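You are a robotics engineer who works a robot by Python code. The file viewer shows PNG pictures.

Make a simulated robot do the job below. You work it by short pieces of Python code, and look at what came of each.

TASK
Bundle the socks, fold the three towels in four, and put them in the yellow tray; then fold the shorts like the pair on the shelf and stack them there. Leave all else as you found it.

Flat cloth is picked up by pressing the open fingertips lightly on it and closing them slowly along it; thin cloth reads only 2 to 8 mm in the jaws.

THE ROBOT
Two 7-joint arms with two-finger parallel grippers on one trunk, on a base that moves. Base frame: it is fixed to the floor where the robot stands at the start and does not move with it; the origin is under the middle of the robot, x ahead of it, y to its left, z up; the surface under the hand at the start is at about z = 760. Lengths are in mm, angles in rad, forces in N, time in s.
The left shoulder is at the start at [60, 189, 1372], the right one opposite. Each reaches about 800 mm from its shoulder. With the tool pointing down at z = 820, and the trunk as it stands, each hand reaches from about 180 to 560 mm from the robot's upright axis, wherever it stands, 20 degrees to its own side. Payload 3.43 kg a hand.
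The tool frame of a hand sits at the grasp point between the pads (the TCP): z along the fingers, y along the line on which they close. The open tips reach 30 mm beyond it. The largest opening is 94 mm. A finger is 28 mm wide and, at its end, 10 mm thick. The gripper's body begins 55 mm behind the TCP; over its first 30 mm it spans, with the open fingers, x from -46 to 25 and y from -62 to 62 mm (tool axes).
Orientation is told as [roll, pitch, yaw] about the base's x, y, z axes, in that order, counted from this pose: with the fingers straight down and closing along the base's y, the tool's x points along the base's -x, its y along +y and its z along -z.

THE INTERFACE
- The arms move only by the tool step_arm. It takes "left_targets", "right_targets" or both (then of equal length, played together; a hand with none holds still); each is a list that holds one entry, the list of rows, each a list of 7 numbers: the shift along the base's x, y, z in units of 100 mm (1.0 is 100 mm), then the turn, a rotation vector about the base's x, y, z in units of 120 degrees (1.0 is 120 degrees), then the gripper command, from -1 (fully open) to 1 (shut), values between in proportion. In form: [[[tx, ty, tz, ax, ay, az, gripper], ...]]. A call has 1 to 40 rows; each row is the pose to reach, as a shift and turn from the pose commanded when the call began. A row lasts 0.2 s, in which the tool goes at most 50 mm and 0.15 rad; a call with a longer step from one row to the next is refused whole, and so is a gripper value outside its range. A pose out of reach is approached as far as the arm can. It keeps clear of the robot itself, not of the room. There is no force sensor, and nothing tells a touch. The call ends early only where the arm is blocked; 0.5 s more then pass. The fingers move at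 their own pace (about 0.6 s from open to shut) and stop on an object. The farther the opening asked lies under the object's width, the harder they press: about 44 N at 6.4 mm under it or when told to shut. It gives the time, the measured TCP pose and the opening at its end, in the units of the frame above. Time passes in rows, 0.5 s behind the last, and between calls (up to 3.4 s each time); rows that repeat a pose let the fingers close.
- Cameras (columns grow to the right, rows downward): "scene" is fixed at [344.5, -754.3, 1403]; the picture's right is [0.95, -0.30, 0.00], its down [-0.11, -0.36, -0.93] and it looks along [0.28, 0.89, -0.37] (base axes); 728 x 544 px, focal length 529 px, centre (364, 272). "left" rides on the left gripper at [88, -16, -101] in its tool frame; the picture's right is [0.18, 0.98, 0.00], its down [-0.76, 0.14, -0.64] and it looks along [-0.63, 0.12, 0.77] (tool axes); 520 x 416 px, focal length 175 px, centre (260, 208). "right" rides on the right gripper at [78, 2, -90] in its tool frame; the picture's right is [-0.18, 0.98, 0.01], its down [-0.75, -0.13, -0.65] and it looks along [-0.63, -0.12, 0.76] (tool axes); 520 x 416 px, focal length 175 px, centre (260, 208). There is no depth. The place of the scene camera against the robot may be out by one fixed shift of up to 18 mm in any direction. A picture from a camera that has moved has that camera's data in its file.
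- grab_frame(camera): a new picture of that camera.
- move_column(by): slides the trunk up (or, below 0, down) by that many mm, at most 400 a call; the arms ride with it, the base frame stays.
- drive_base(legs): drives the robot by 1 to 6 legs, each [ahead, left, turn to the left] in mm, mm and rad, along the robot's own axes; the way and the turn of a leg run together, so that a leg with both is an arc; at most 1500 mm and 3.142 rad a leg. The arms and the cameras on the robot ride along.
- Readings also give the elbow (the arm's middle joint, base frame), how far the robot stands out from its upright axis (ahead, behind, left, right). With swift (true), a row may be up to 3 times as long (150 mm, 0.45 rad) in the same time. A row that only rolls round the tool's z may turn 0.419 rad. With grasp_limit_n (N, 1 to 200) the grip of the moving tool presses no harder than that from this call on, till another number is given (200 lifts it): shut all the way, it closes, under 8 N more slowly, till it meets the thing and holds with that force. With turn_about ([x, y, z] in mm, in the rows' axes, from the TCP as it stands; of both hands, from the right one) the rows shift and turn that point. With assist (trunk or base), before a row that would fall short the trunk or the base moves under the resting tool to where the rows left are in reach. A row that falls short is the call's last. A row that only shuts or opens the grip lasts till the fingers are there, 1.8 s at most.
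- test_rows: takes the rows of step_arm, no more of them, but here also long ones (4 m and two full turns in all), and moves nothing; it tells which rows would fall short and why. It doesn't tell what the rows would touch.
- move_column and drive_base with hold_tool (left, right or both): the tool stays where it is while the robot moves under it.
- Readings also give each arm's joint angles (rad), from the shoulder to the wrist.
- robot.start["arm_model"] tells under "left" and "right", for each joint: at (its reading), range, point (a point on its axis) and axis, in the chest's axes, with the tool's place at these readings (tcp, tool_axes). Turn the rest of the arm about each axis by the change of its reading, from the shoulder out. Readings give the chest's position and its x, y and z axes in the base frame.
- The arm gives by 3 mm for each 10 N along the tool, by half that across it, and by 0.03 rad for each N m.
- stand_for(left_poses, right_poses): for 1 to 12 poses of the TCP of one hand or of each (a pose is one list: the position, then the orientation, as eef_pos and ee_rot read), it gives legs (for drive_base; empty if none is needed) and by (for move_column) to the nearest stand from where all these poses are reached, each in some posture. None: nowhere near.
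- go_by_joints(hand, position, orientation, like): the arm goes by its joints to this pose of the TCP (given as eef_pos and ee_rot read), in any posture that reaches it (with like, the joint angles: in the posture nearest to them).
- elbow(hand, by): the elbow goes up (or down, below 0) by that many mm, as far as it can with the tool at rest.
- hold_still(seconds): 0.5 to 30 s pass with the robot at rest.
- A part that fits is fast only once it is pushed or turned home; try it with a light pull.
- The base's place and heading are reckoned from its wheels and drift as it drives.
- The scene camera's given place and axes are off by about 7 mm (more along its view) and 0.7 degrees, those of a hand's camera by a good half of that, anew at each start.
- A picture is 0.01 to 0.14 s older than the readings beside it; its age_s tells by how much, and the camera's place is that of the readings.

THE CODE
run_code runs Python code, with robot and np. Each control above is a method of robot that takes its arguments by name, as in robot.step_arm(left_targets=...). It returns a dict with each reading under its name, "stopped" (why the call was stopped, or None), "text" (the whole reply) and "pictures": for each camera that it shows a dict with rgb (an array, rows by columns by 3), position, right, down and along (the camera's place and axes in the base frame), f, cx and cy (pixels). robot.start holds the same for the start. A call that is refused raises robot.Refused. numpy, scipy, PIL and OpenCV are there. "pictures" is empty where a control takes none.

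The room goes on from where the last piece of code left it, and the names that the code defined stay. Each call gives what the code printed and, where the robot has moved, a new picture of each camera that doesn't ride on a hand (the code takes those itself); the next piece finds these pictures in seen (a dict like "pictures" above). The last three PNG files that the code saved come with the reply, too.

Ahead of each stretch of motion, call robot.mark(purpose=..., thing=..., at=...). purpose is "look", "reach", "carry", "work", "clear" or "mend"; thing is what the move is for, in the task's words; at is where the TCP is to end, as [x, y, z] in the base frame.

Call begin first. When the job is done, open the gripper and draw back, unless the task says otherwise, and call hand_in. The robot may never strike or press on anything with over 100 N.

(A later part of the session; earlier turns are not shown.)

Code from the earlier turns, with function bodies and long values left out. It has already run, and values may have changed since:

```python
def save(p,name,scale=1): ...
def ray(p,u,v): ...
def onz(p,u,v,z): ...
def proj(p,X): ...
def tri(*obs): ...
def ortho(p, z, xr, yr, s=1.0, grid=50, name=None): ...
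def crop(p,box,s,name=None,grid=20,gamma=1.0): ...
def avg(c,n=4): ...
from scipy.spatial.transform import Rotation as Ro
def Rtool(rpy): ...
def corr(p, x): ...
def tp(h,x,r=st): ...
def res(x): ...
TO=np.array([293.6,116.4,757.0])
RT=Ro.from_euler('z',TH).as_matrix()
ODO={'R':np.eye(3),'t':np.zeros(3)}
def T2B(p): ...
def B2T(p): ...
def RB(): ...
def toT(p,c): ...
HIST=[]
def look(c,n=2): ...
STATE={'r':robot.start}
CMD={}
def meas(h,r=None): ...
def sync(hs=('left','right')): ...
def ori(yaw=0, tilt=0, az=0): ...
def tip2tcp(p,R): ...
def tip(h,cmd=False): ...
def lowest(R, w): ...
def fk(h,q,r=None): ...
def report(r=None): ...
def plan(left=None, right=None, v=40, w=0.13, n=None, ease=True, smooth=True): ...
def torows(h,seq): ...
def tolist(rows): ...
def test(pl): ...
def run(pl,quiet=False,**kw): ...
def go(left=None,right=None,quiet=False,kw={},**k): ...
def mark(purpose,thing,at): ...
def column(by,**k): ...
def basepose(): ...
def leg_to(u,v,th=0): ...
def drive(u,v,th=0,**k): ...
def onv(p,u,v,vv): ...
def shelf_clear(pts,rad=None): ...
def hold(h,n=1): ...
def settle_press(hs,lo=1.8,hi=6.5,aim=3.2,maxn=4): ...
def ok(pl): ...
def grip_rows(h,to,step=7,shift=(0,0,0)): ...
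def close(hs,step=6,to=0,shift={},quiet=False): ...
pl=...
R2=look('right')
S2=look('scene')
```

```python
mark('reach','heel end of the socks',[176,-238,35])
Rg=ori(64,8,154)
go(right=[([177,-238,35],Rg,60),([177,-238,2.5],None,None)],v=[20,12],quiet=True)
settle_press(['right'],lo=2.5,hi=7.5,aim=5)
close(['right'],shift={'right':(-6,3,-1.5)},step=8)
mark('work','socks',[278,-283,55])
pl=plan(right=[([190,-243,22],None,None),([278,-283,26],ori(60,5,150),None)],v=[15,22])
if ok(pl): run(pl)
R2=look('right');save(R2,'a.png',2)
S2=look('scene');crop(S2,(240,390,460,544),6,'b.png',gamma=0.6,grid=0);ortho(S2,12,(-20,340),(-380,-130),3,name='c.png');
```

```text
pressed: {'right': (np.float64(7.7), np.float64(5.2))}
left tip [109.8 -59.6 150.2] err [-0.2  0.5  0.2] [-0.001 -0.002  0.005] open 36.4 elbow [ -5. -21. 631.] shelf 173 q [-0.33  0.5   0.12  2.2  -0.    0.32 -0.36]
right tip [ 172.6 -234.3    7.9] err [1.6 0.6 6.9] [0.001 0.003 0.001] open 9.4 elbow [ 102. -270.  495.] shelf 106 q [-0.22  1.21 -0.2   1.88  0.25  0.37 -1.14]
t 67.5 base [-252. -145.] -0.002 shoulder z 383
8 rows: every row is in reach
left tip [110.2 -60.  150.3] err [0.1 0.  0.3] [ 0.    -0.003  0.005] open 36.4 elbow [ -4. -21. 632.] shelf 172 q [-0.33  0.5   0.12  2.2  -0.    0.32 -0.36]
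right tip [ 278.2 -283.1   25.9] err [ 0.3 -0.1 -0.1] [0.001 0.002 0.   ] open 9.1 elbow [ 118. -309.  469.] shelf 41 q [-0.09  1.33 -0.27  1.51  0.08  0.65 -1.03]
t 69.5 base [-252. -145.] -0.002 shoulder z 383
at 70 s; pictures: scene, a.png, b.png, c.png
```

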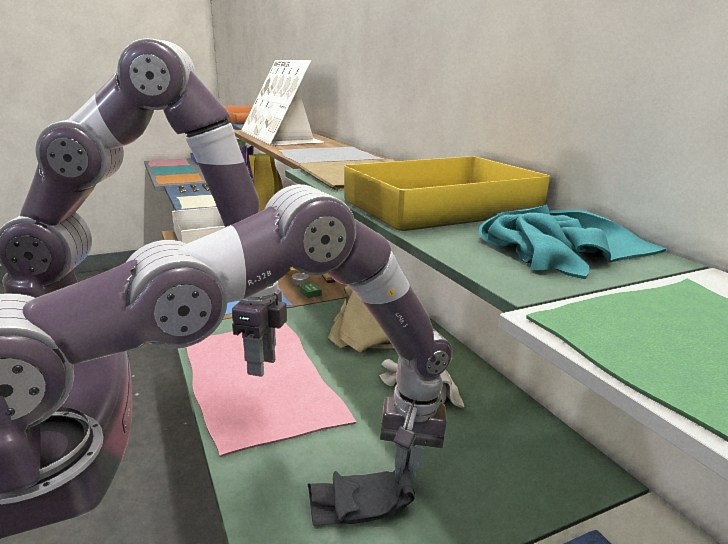

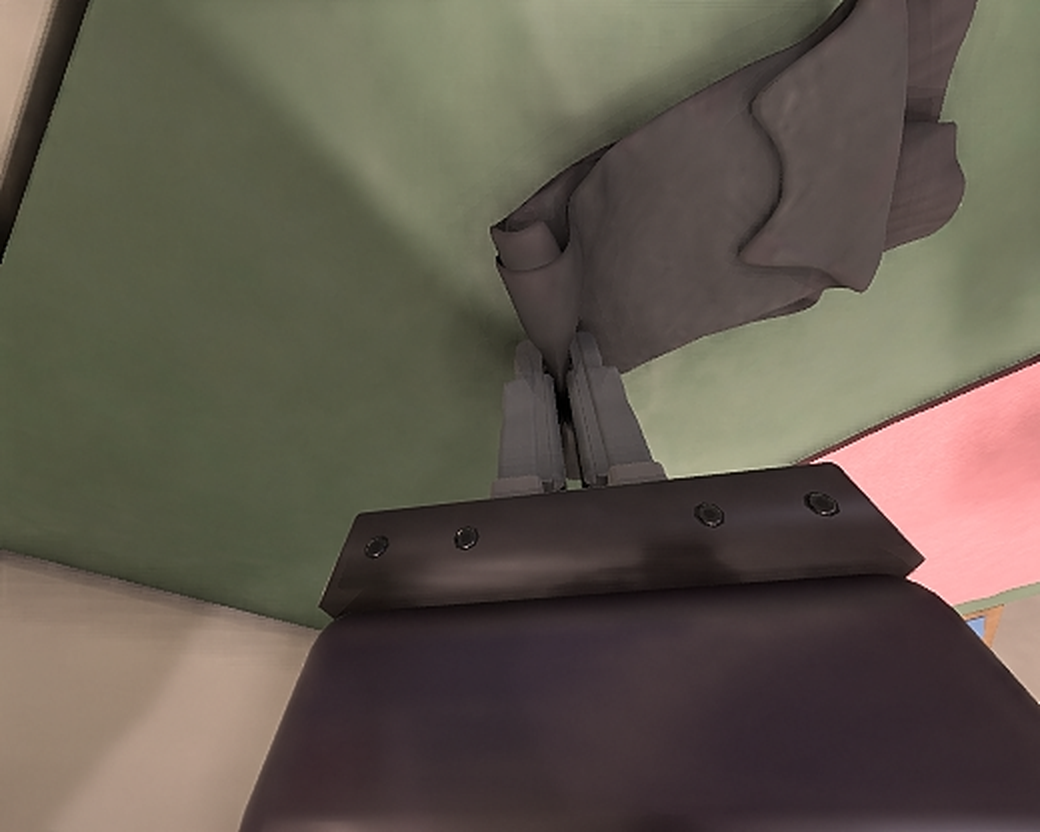

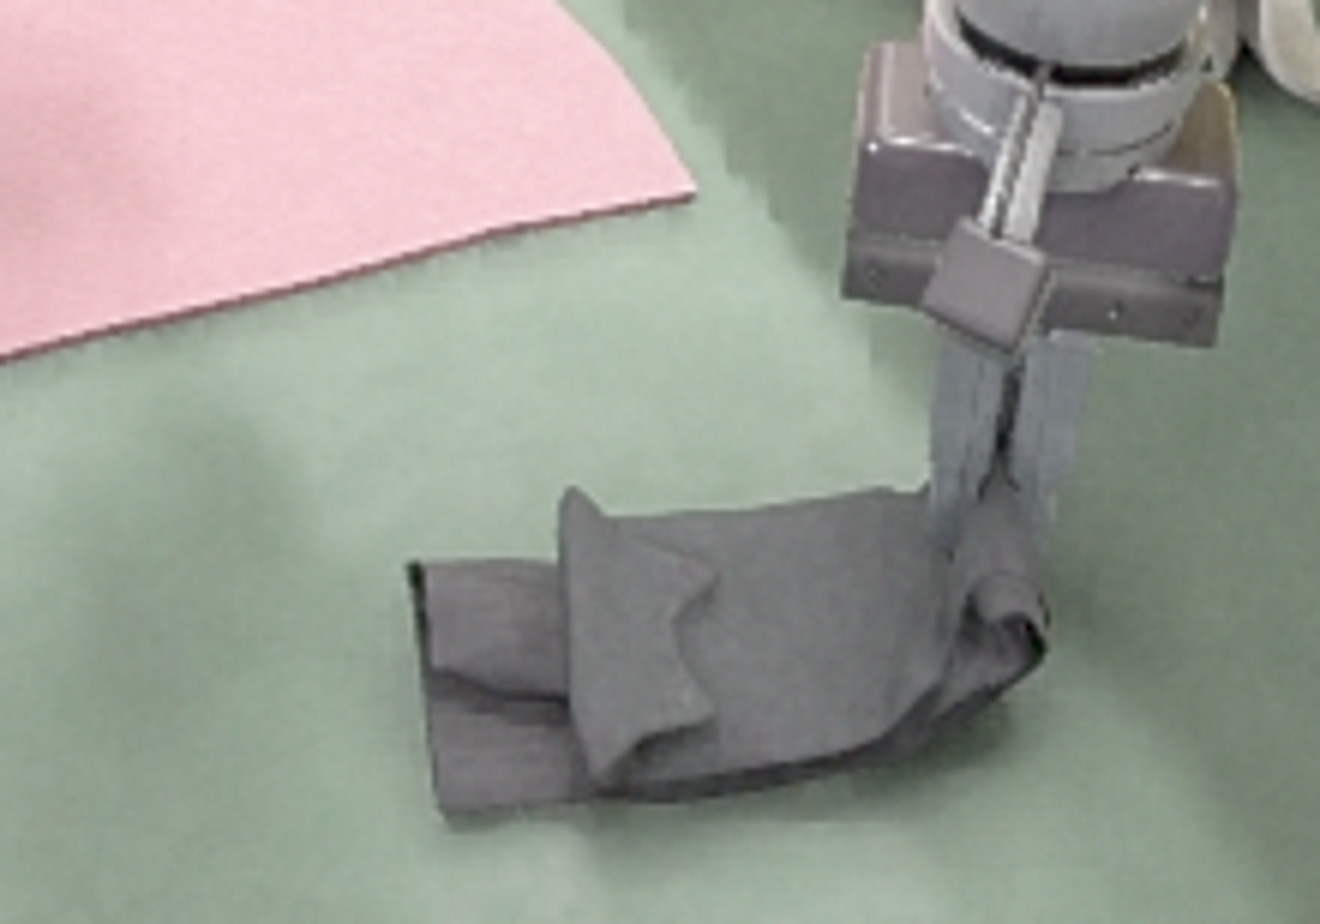

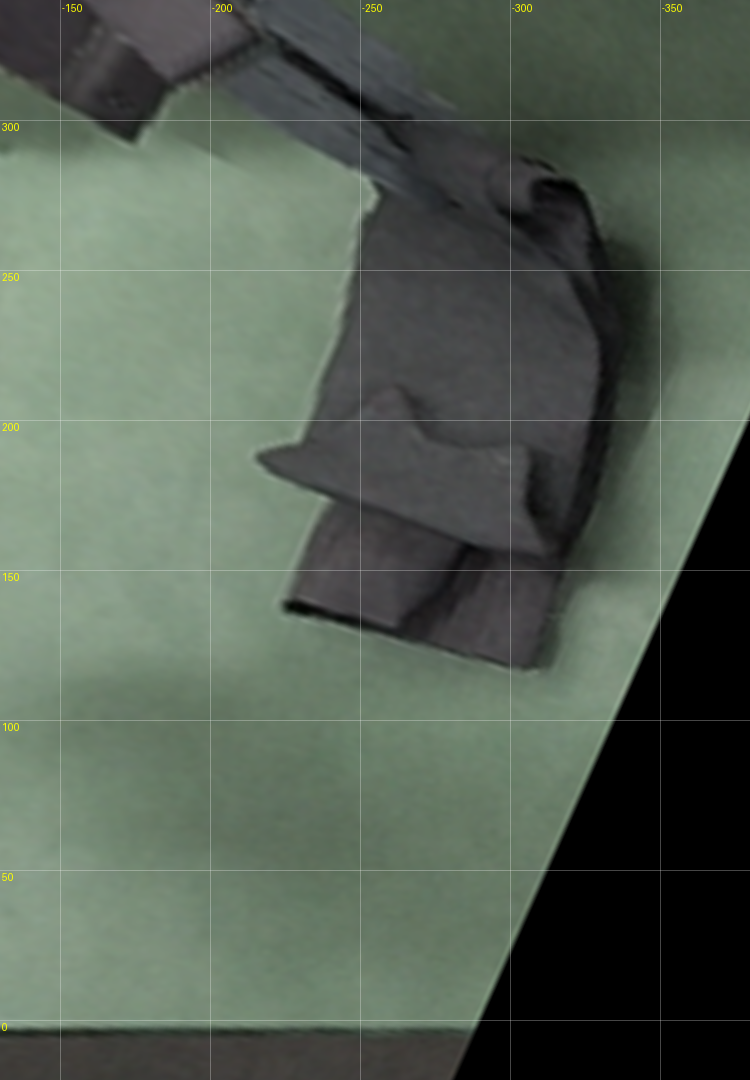

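```python
mark('work','socks',[150,-262,60])
pl=plan(right=[([257,-280,62],ori(66,4,-20),None),([214,-273,78],ori(76,18,-12),None),([178,-267,60],ori(86,30,-8),None),([163,-264,34],ori(90,38,-5),None)],v=[15,18,18,12],w=0.11)
if ok(pl): run(pl)
R2=look('right');save(R2,'a.png',2)
S2=look('scene');crop(S2,(240,390,460,544),6,'b.png',gamma=0.6,grid=0);
```

```text
12 rows: every row is in reach
left tip [110.  -59.9 150.1] err [-0.1  0.1  0.1] [ 0.    -0.003  0.003] open 36.4 elbow [ -4. -21. 632.] shelf 173 q [-0.33  0.66 -0.22  2.38 -0.    0.31 -0.36]
right tip [ 162.7 -263.3   34.6] err [-0.3  0.7  0.7] [0.002 0.001 0.001] open 8.6 elbow [ -42. -275.  486.] shelf 274 q [-0.38  0.04  1.64  1.35 -2.6   0.57  1.4 ]
t 73.1 base [-252. -145.] -0.002 shoulder z 379
at 74 s; pictures: scene, a.png, b.png
```

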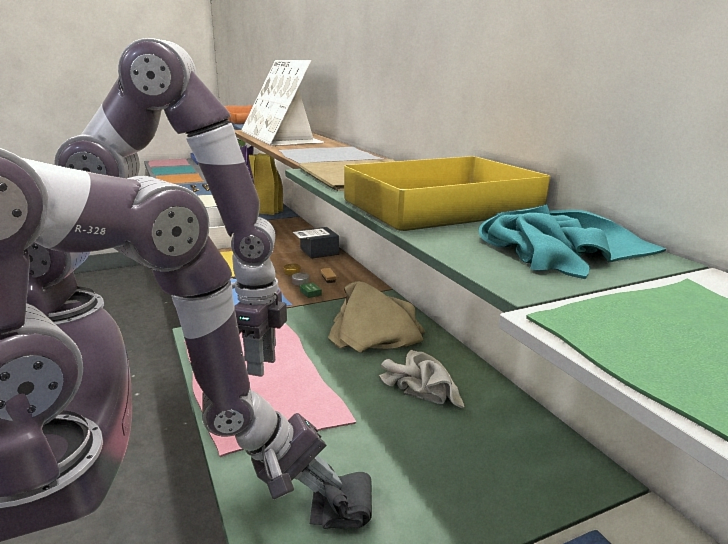

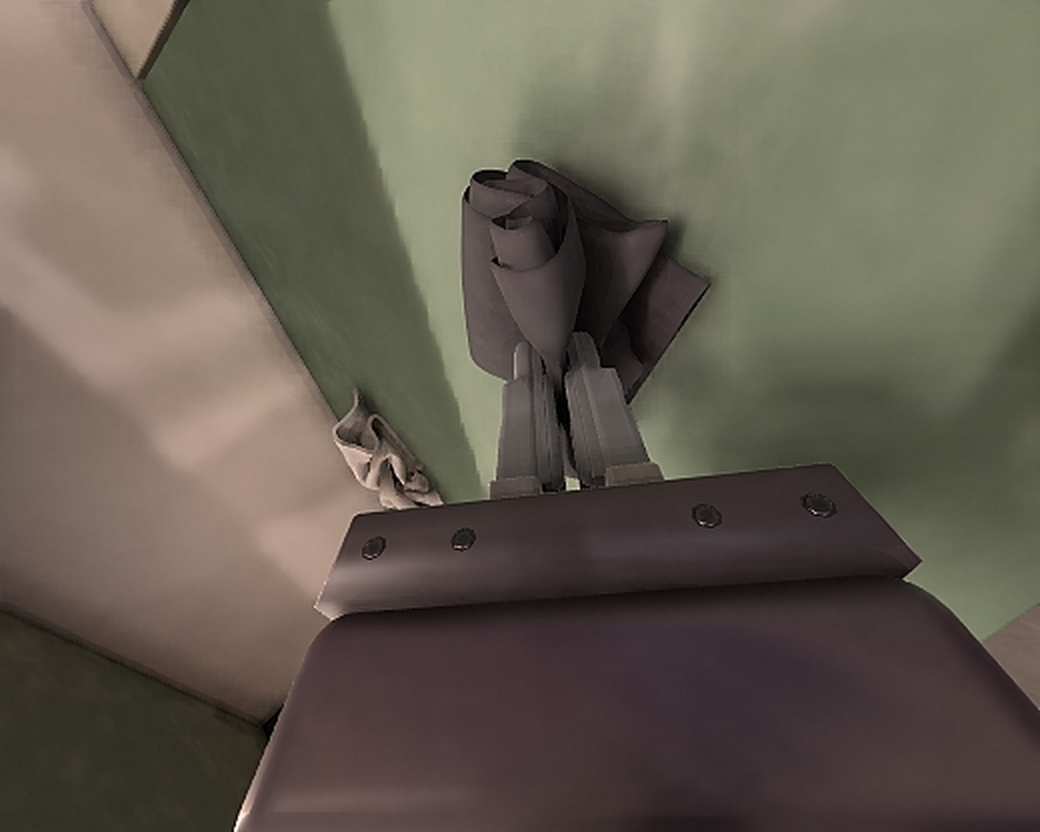

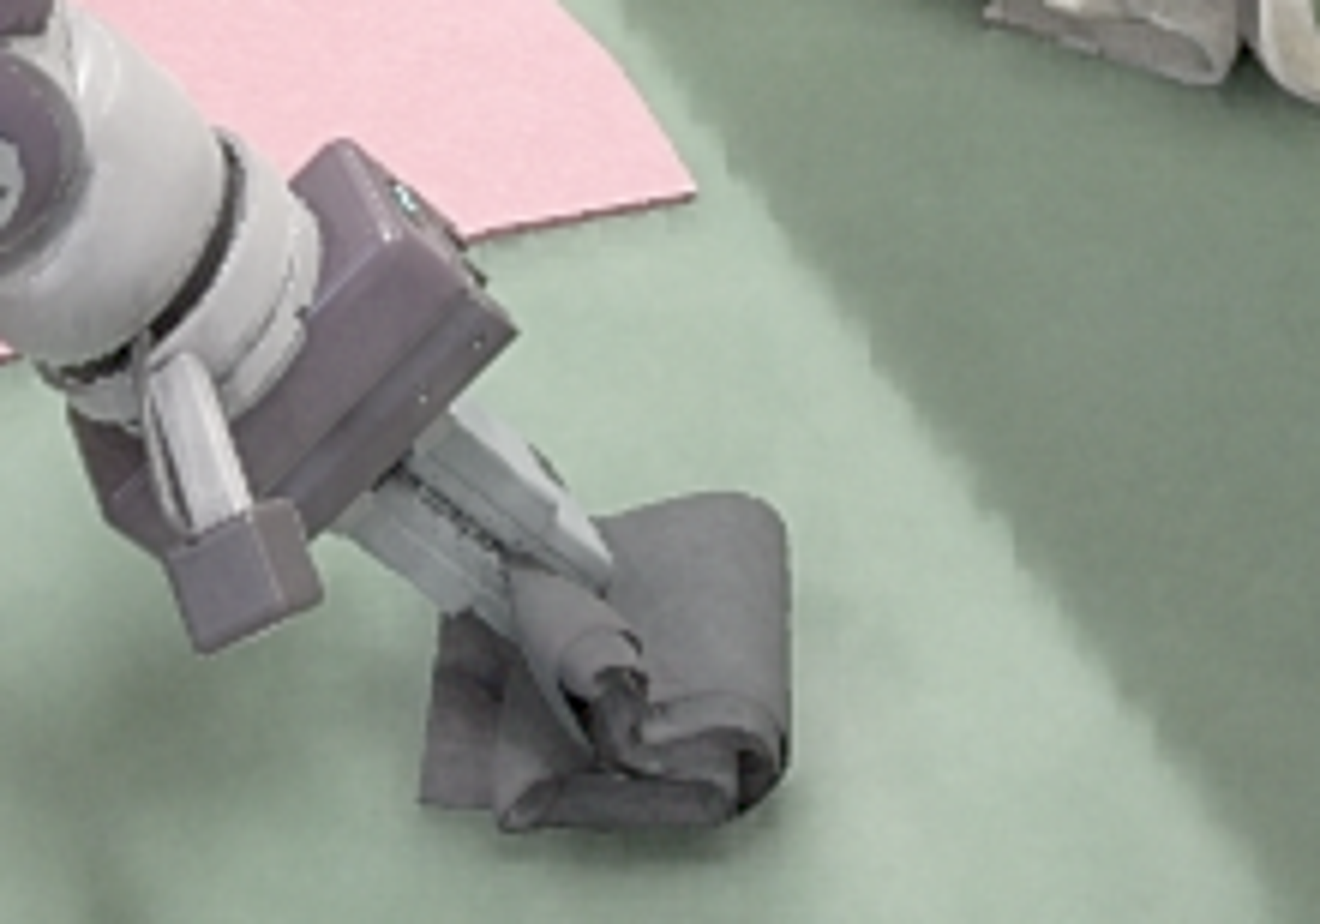

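```python
mark('clear','socks',[120,-260,100])
run({'right':grip_rows('right',26,9)},quiet=True)
z=CMD['right'][1][:,2]; p=tip('right',True)
pl=plan(right=[(p-z*42+[-4,0,0],None,None),([150,-290,110],ori(88,20,-40),34),([215,-330,115],ori(90,8,-80),34),([275,-350,100],ori(90),34)],
        left=[([125,-50,148],ori(-45),None),([175,-15,135],ori(-62),None),([230,30,118],ori(-78),None),([275,63,100],ori(-90),34-0)],v=[14,30,35,35])
if ok(pl): run(pl)
R2=look('right');save(R2,'a.png',2)
S2=look('scene');crop(S2,(240,390,460,544),6,'b.png',gamma=0.6,grid=0);
```

```text
12 rows: every row is in reach
left tip [274.5  63.7 100. ] err [-0.5  0.8  0. ] [-0.005 -0.     0.002] open 36.4 elbow [ 89.  56. 538.] shelf 21 q [ 0.05  1.08 -0.27  1.72  0.01  0.61 -1.62]
right tip [ 274.7 -349.9  100. ] err [-0.3  0.2  0. ] [-0.002  0.002  0.001] open 33.5 elbow [  89. -344.  538.] shelf 21 q [ 0.03  1.06 -0.24  1.7  -0.    0.61 -1.6 ]
t 78.1 base [-252. -145.] -0.002 shoulder z 378
at 78 s; pictures: scene, a.png, b.png
```

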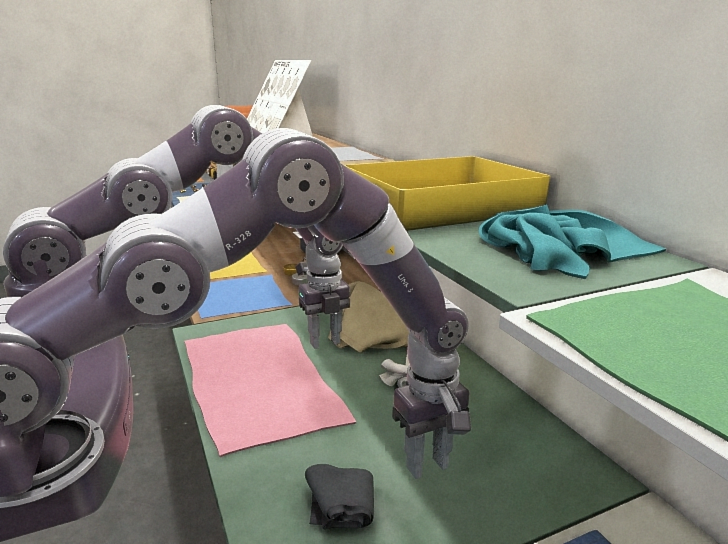

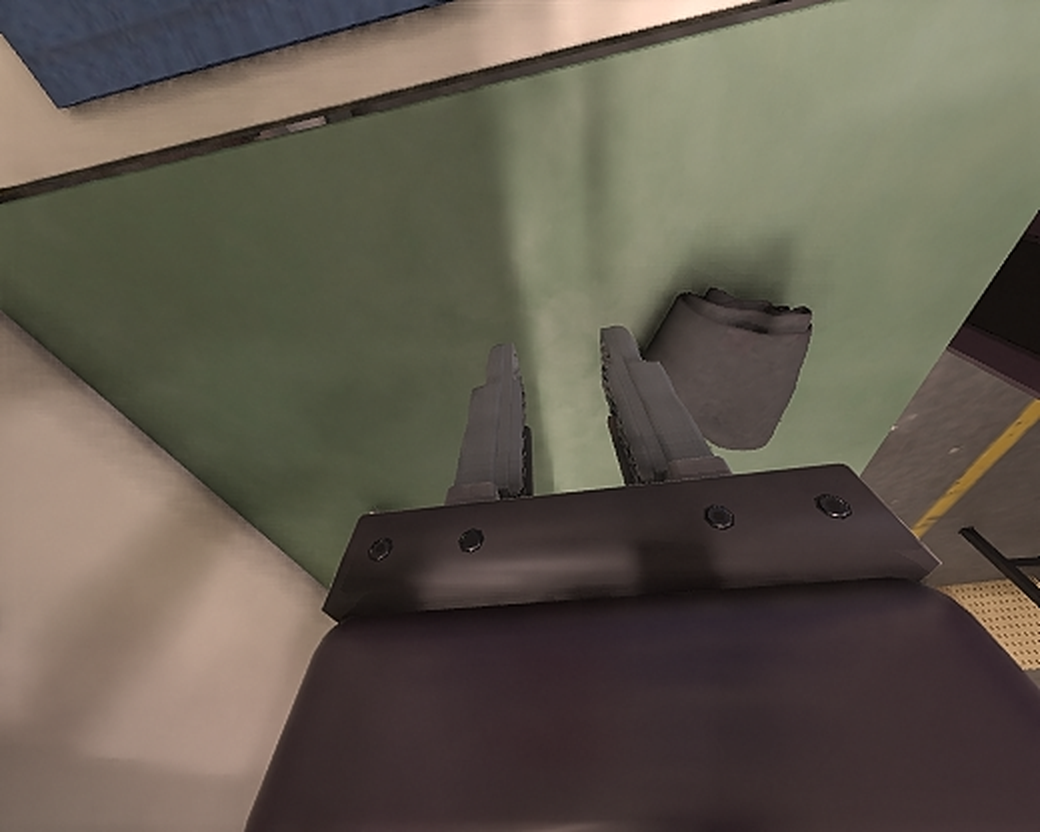

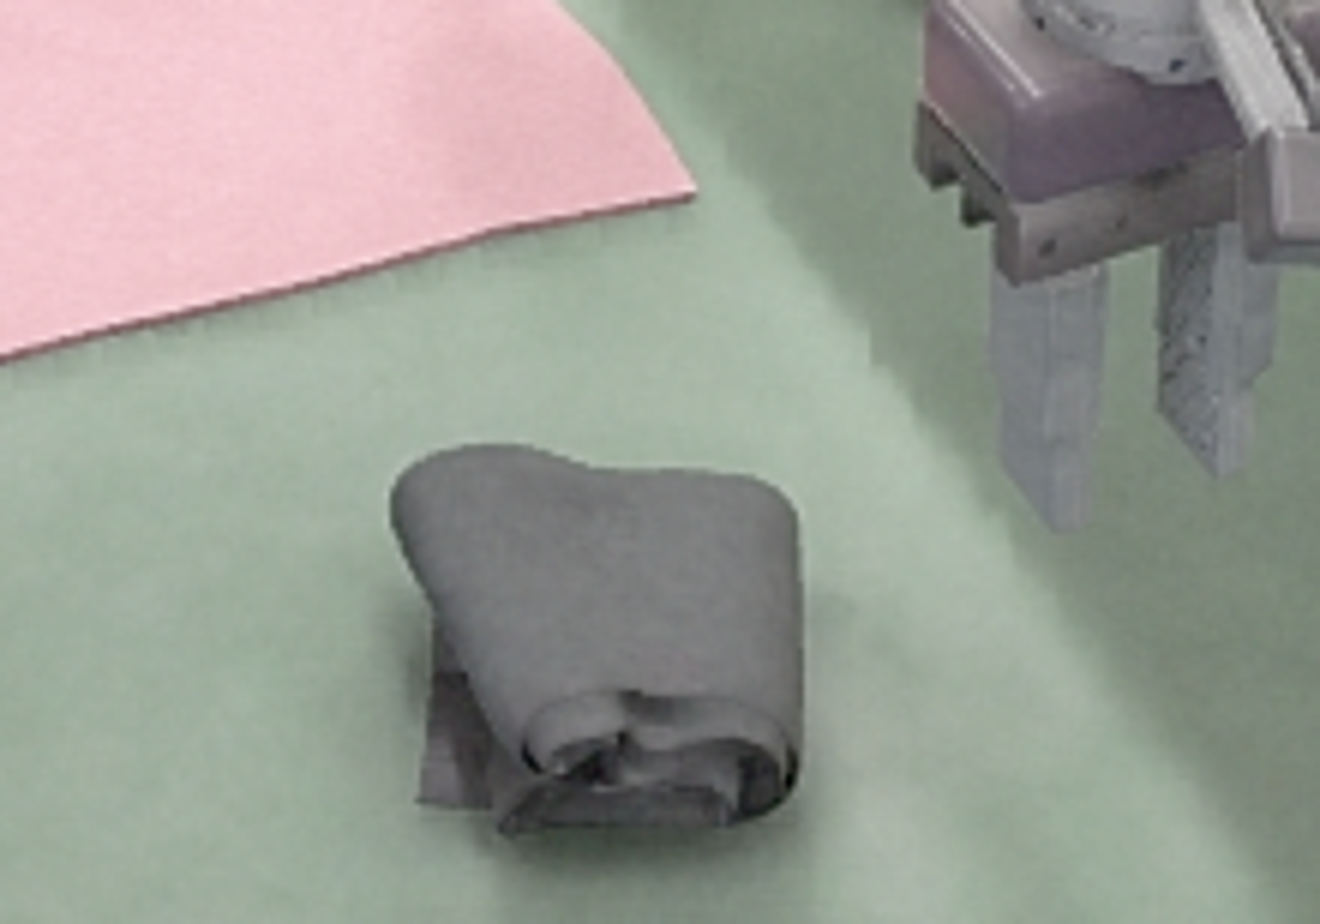

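```python
mark('reach','pink towel',[255,-75,130])
drive(-272,130)
L2=look('left');R2=look('right')
ortho(L2,4,(-20,420),(150,480),2,name='a.png');ortho(R2,4,(-20,420),(-200,130),2,name='b.png');
```

```text
left tip [253.9 330.6 100.1] err [0. 0. 0.] [0. 0. 0.] open 36.4 elbow [ 69. 321. 539.] shelf 38 q [ 0.05  1.08 -0.27  1.72  0.01  0.61 -1.62]
right tip [255.7 -82.8  99.1] err [0. 0. 0.] [0. 0. 0.] open 33.5 elbow [ 71. -79. 537.] shelf 37 q [ 0.03  1.06 -0.24  1.7   0.    0.61 -1.61]
t 80.1 base [-270.  124.] 0.002 shoulder z 379
at 80 s; pictures: scene, a.png, b.png
```

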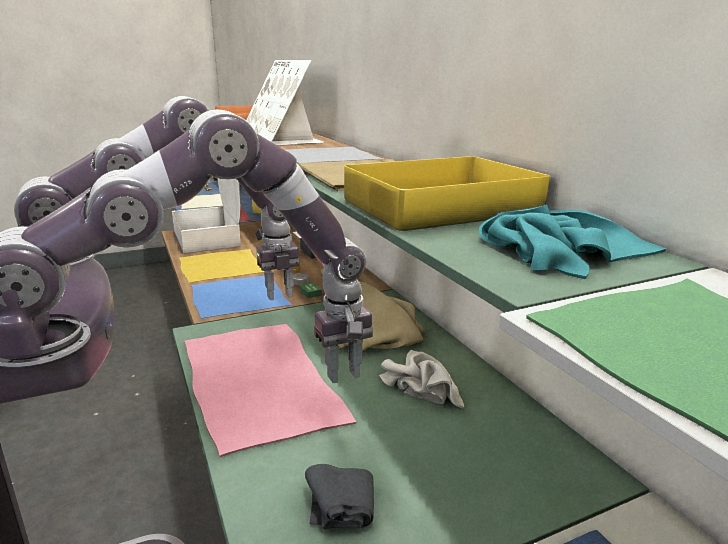

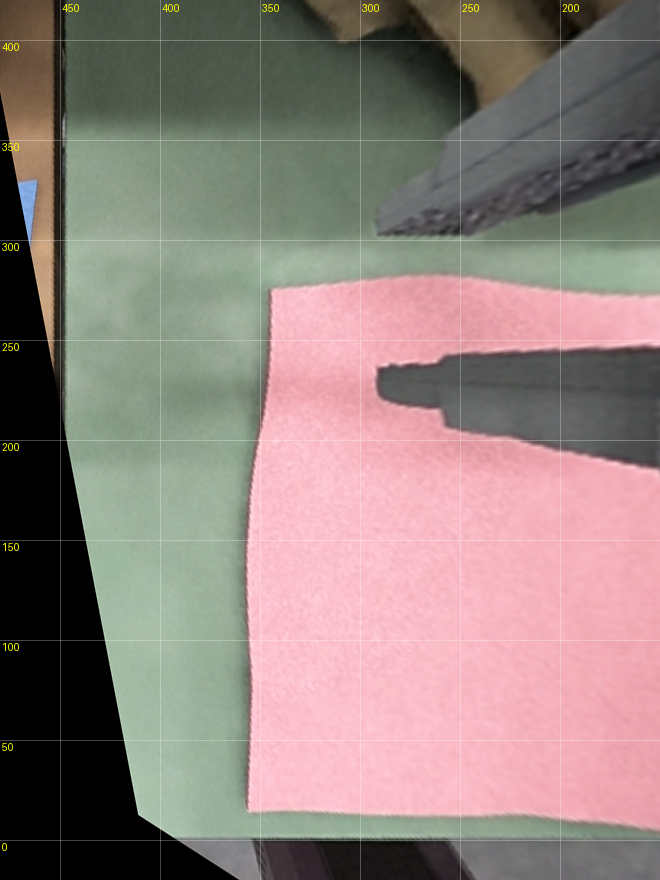

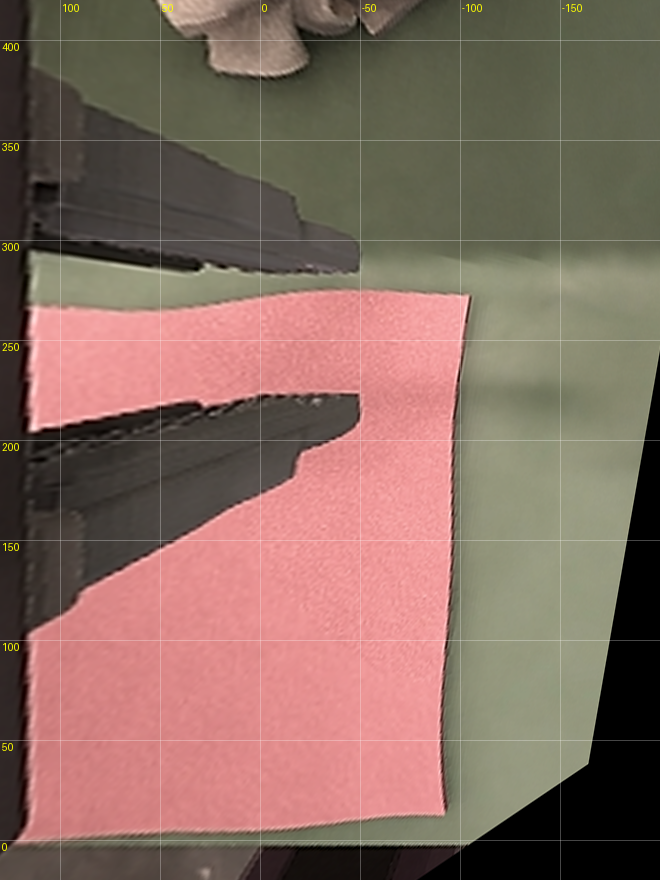

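```python
def odo_shift(du,dv,dth=0,about=None):
    # true(T) = told(T) + (du,dv), turned by dth about a point
    c=np.array(list(about if about is not None else basepose()[0])+[0.]); cB=TO+RT@c
    Rz=Ro.from_euler('z',dth).as_matrix()
    ODO['R']=Rz@ODO['R']; ODO['t']=Rz@(ODO['t']-cB)+cB+RT@np.array([du,dv,0.]); sync()
odo_shift(4,7.5)
mark('reach','far corners of the pink towel',[252,-76,32])
go(left=[([252,334,28],ori(-90),None),([252,334,6.5],None,None)],right=[([252,-76,23],ori(90),None),([252,-76,1.5],None,None)],v=[25,10],quiet=True)
settle_press(['left','right'])
close(['left','right'],shift={'left':(-12,0,0),'right':(-12,0,0)})
L2=look('left');R2=look('right')
crop(L2,(150,90,410,260),4,'a.png',grid=0);crop(R2,(150,90,410,260),4,'b.png',grid=0);
```

```text
pressed: {'left': (np.float64(11.0), np.float64(4.5)), 'right': (np.float64(5.6), np.float64(4.1))}
left tip [242.7 334.9  10.6] err [2.4 0.9 4.1] [-0.    -0.009 -0.002] open 6.0 elbow [ 97. 329. 480.] shelf 84 q [ 0.04  1.23 -0.18  1.67  0.    0.41 -1.61]
right tip [242.6 -75.    5.7] err [2.4 0.9 4.2] [ 0.002 -0.007  0.001] open 6.0 elbow [ 99. -71. 476.] shelf 85 q [ 0.04  1.23 -0.14  1.65  0.    0.4  -1.61]
t 83.3 base [-266.  131.] 0.002 shoulder z 379
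at 83 s; pictures: scene, a.png, b.png
```

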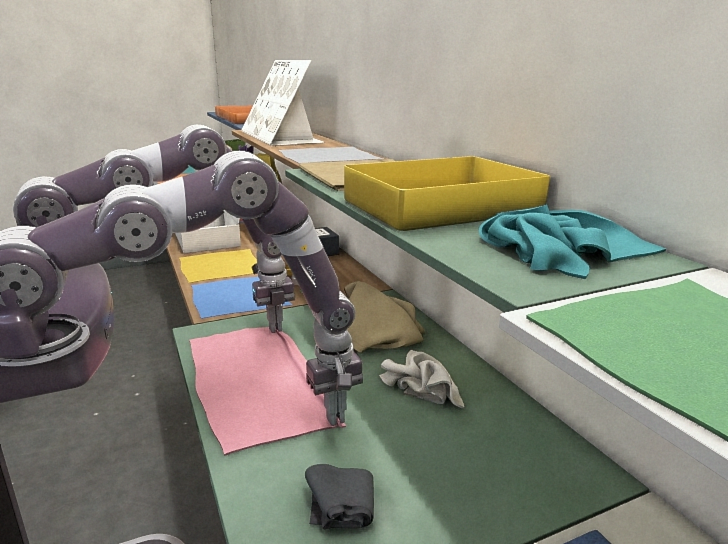

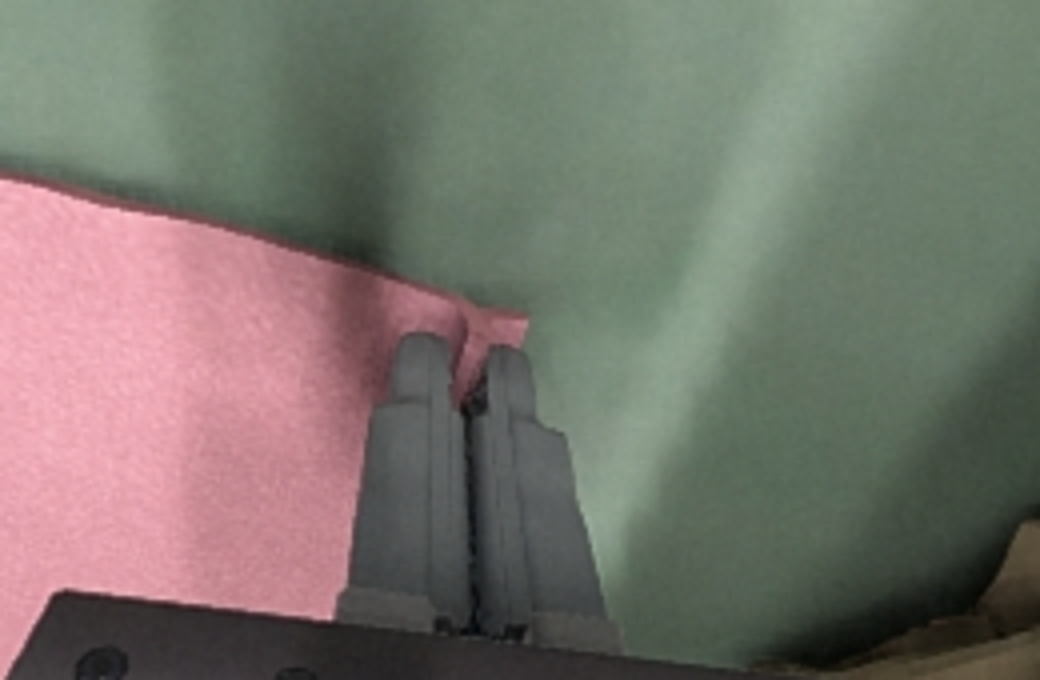

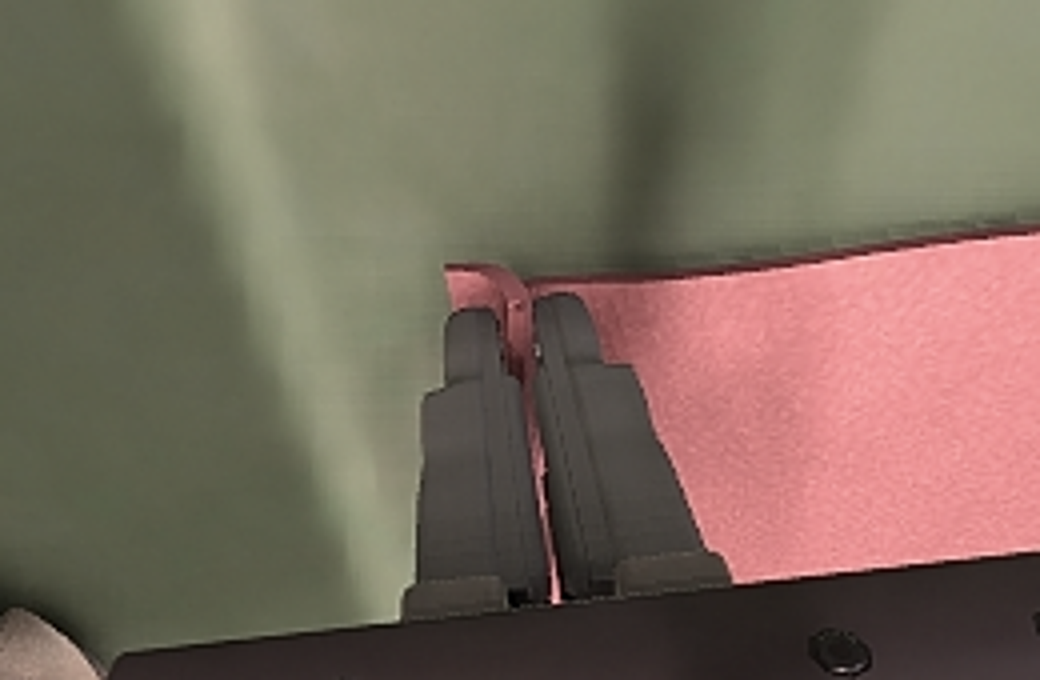

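```python
HB={'left':np.array([0,0,-6.]),'right':np.array([0,0,-1.]),'scene':np.zeros(3)}
for h in CMD: CMD[h]=(CMD[h][0]+HB[h],CMD[h][1])
def meas(h,r=None):
    r=r or STATE['r']
    return B2T(r[h+'_eef_pos'])+HB[h], RB().T@Rtool(r[h+'_ee_rot'])
def look(c,n=2):
    q=toT(avg(c,n),c); q['position']=q['position']+HB[c]; HIST.append(q); return q
def shoulder(h): return fk(h,STATE['r'][h+'_joint angles'])[0][1]
def azi(h,p):
    s=shoulder(h); return np.degrees(np.arctan2(p[1]-s[1],p[0]-s[0]))
def K(h,p,yaw,tilt=0,g=None): return (p,ori(yaw,tilt,azi(h,p)),g)
S2=look('scene'); ortho(S2,4,(-20,330),(-150,420),2,name='c.png')
mark('work','pink towel',[70,-72,60])
prof=[(225,38,0),(190,64,3),(150,70,12),(110,56,22),(88,38,28)]
pl=plan(left=[K('left',[u,335+i*0.8,z],-90,t) for i,(u,z,t) in enumerate(prof)],right=[K('right',[u,-76+i*0.8,z],90,t) for i,(u,z,t) in enumerate(prof)],v=20,w=0.1)
if ok(pl): run(pl)
L2=look('left');R2=look('right')
crop(L2,(60,40,460,300),3,'a.png',grid=0);crop(R2,(60,40,460,300),3,'b.png',grid=0);
```

```text
12 rows: every row is in reach
left tip [ 88.  339.3  38.2] err [0.2 1.2 0.3] [-0.004  0.008 -0.005] open 5.5 elbow [ 63. 341. 513.] shelf 219 q [ 0.08  0.76  0.47  2.35 -0.02 -0.93 -1.65]
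right tip [ 87.2 -71.1  39.1] err [-0.7  1.7  1.1] [0.    0.    0.003] open 5.7 elbow [ 86. -71. 497.] shelf 197 q [ 0.04  1.    0.14  2.54  0.   -1.04 -1.61]
t 86.4 base [-266.  131.] 0.002 shoulder z 378
at 86 s; pictures: scene, c.png, a.png, b.png
```

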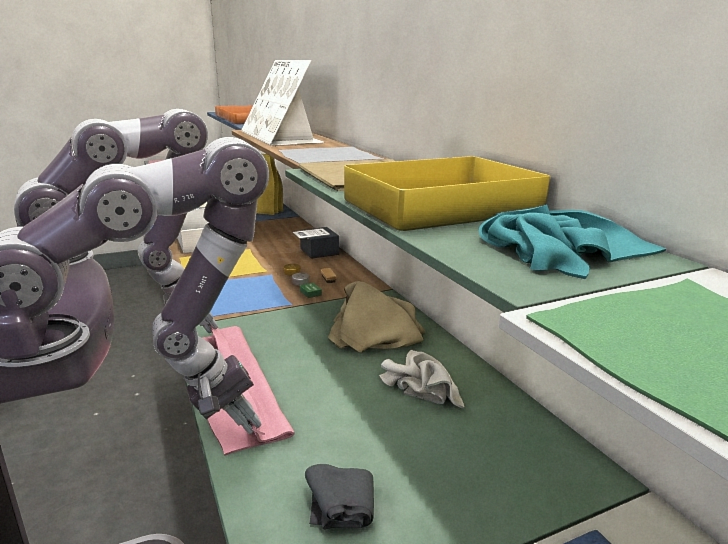

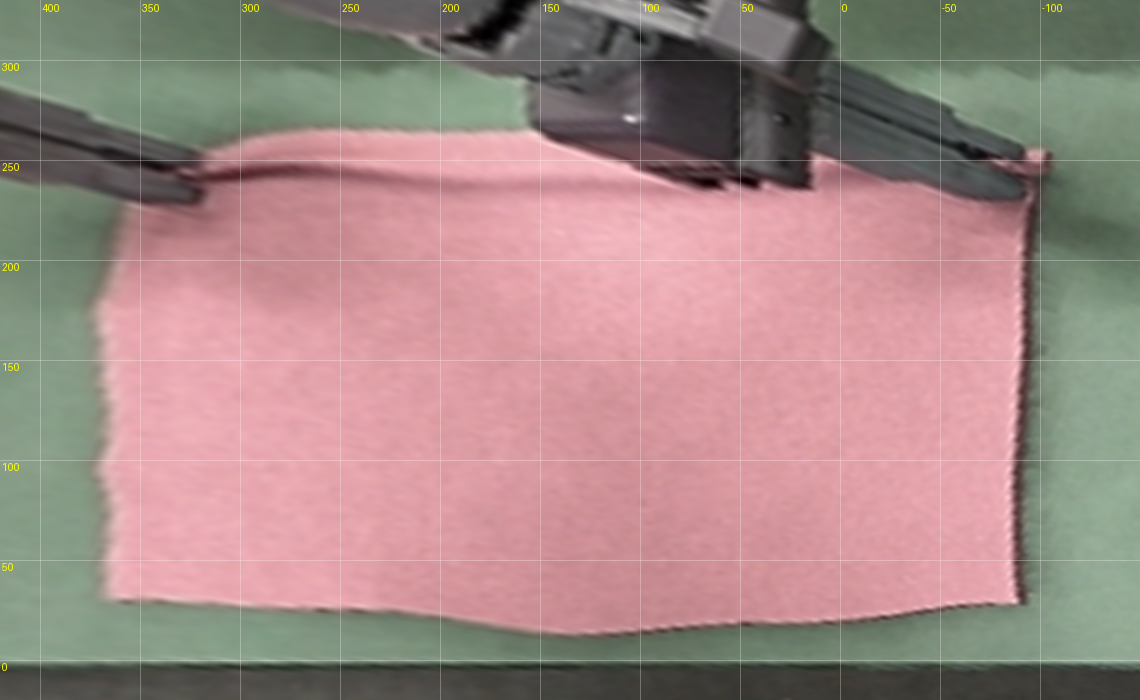

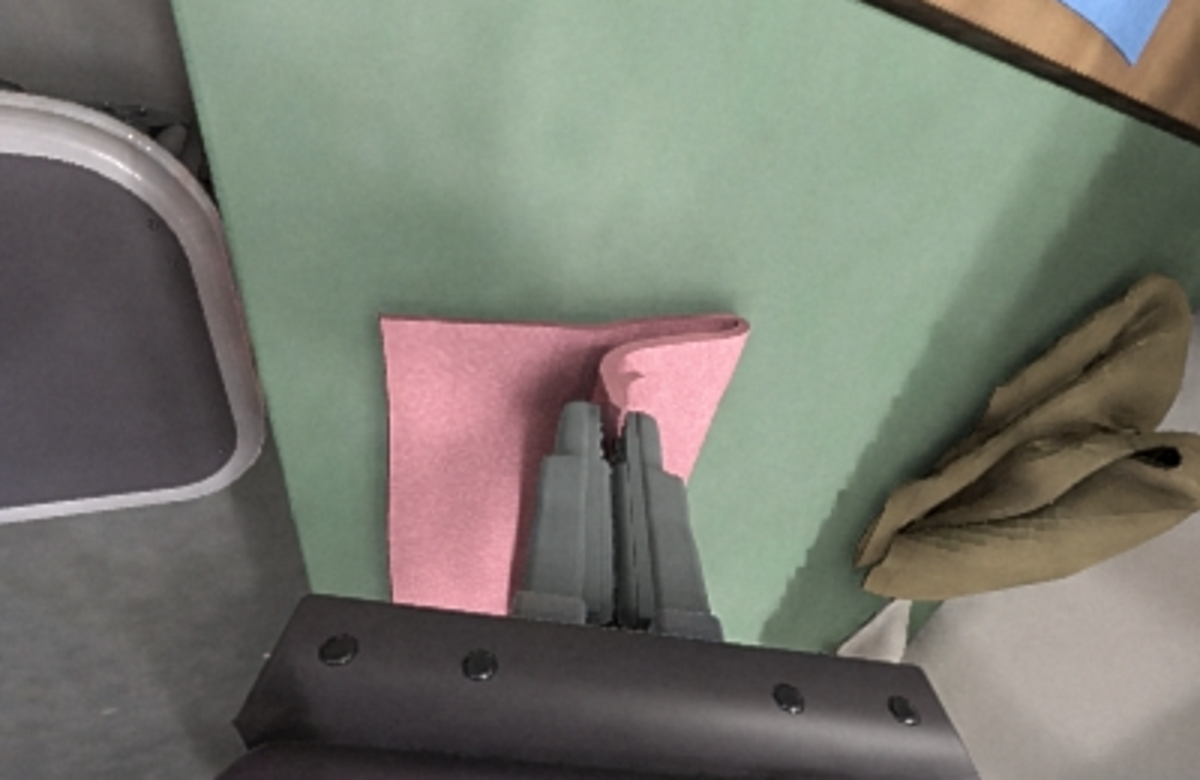

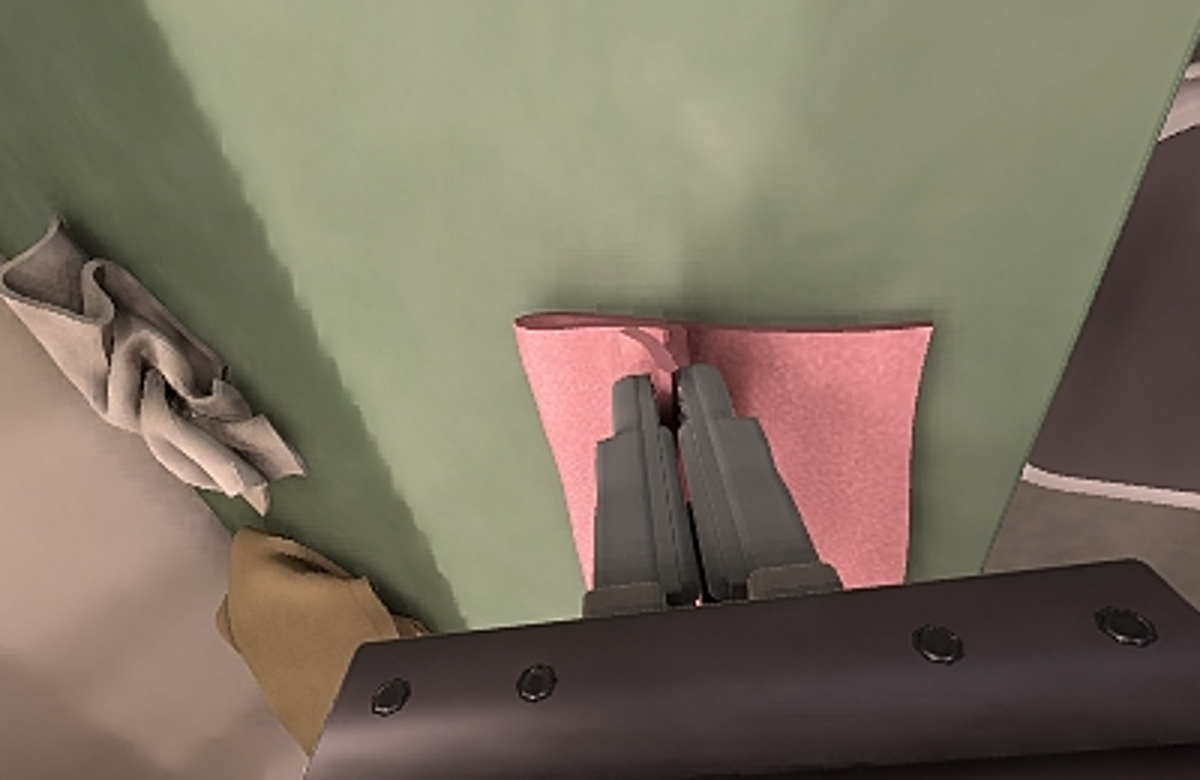

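```python
def cz(p,box,s,x,y,z): return onz(p,box[0]+x/s,box[1]+y/s,z).round(1)
b=(60,40)
print('L near',cz(L2,b,3,380,318,4),'crease',cz(L2,b,3,750,327,6))
print('R near',cz(R2,b,3,933,324,4),'crease',cz(R2,b,3,513,322,6))
S2=look('scene');crop(S2,(170,300,330,470),6,'a.png',grid=0);
```

```text
L near [ 35.2 364.1   4. ] crease [167.6 360.9   6. ]
R near [ 30.1 -85.6   4. ] crease [161.3 -84.2   6. ]
at 86 s; pictures: a.png
```

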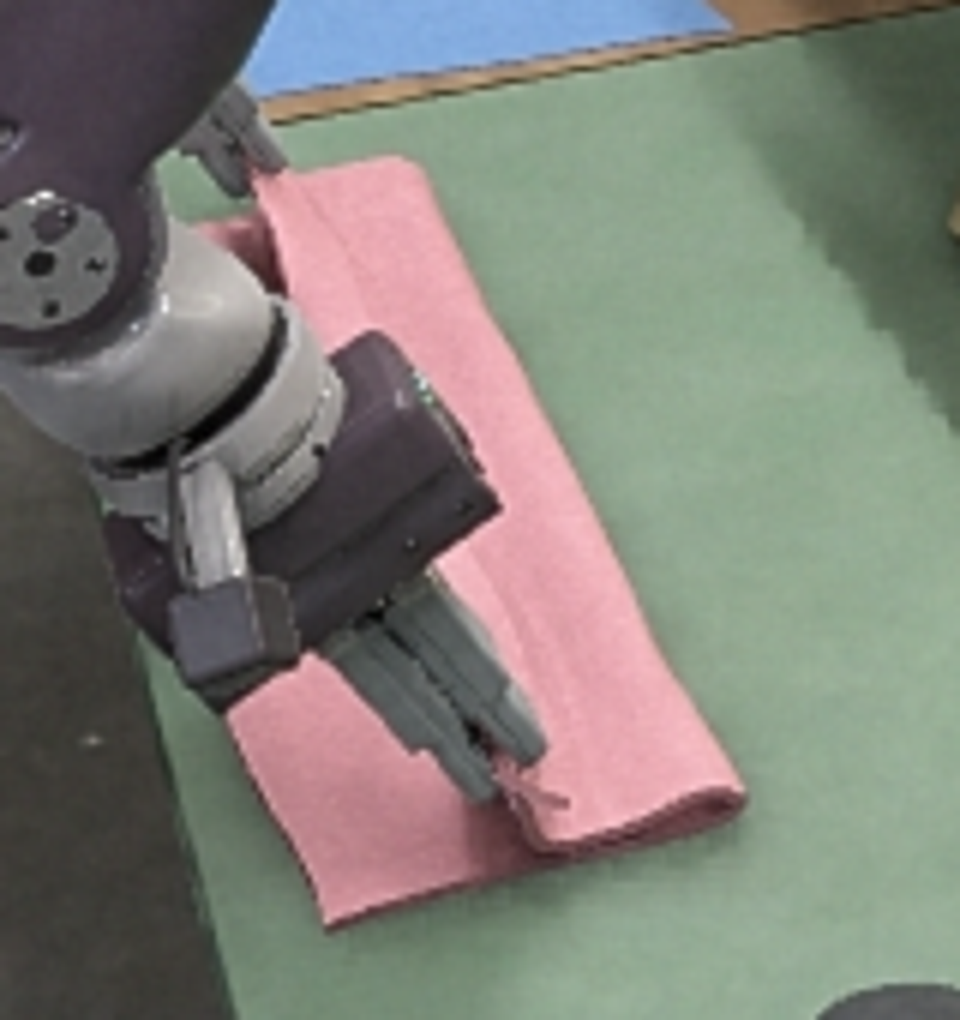

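```python
pl=plan(left=[K('left',[79,340,28],-90,36),K('left',[73,341,18],-90,42)],right=[K('right',[75,-71,28],90,36),K('right',[68,-70,18],90,42)],v=10,w=0.08)
if ok(pl):
    run(pl)
    mark('clear','pink towel',[20,-70,80])
    close(['left','right'],step=8,to=18,quiet=True)
    L2=look('left');R2=look('right')
    crop(L2,(150,90,410,260),4,'a.png',grid=0);crop(R2,(150,90,410,260),4,'b.png',grid=0);S2=look('scene');crop(S2,(170,300,330,470),6,'c.png',grid=0);
```

```text
5 rows: left hand would fall short: row 4, 5 (row 4: the arm would meet the robot's body; short by 7.0 mm and 0.052 rad; the last pose is in reach with the trunk moved by 50.0 mm; with assist the robot looks for a place from which the rows are in reach)
right hand would fall short: row 4, 5 (row 4: the arm would meet the robot's body; short by 9.0 mm and 0.07 rad; the last pose is in reach with the trunk moved by 50.0 mm; with assist the robot looks for a place from which the rows are in reach)
at 86 s; pictures: scene
```

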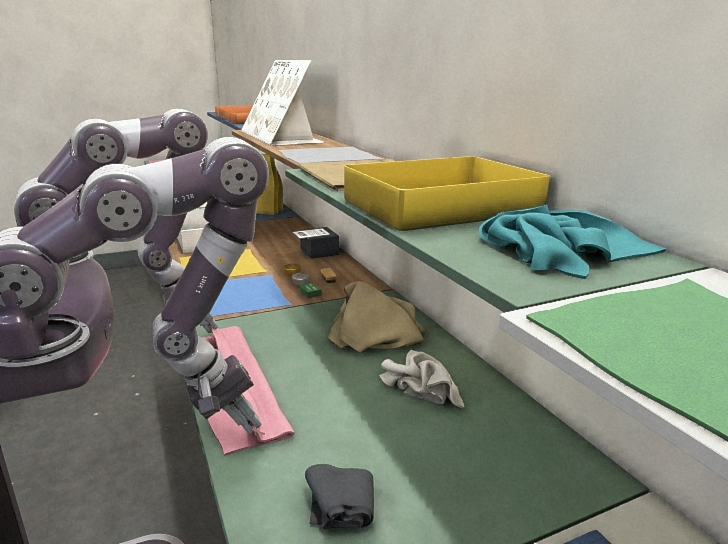

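```python
pl=plan(left=[K('left',[79,340,28],-90,31),K('left',[74,341,18],-90,33)],right=[K('right',[75,-71,28],90,31),K('right',[69,-70,18],90,33)],v=10,w=0.08)
if ok(pl):
    run(pl)
    mark('clear','pink towel',[20,-70,80])
    close(['left','right'],step=9,to=18,quiet=True)
    L2=look('left');R2=look('right')
    crop(L2,(150,90,410,260),4,'a.png',grid=0);crop(R2,(150,90,410,260),4,'b.png',grid=0);S2=look('scene');crop(S2,(170,300,330,470),6,'c.png',grid=0);
```

```text
5 rows: every row is in reach
left tip [ 73.4 342.1  18.1] err [-0.5  1.2  0.1] [-0.001  0.005 -0.003] open 5.5 elbow [ 74. 345. 463.] shelf 198 q [ 0.1   0.87  0.6   2.3  -0.01 -1.2  -1.66]
right tip [ 68.9 -68.5  19.3] err [-0.1  1.4  1.2] [ 0.002 -0.002  0.004] open 5.7 elbow [100. -69. 438.] shelf 167 q [ 0.03  1.14  0.26  2.5   0.   -1.34 -1.6 ]
t 88.0 base [-266.  131.] 0.002 shoulder z 378
at 89 s; pictures: scene, a.png, b.png, c.png
```

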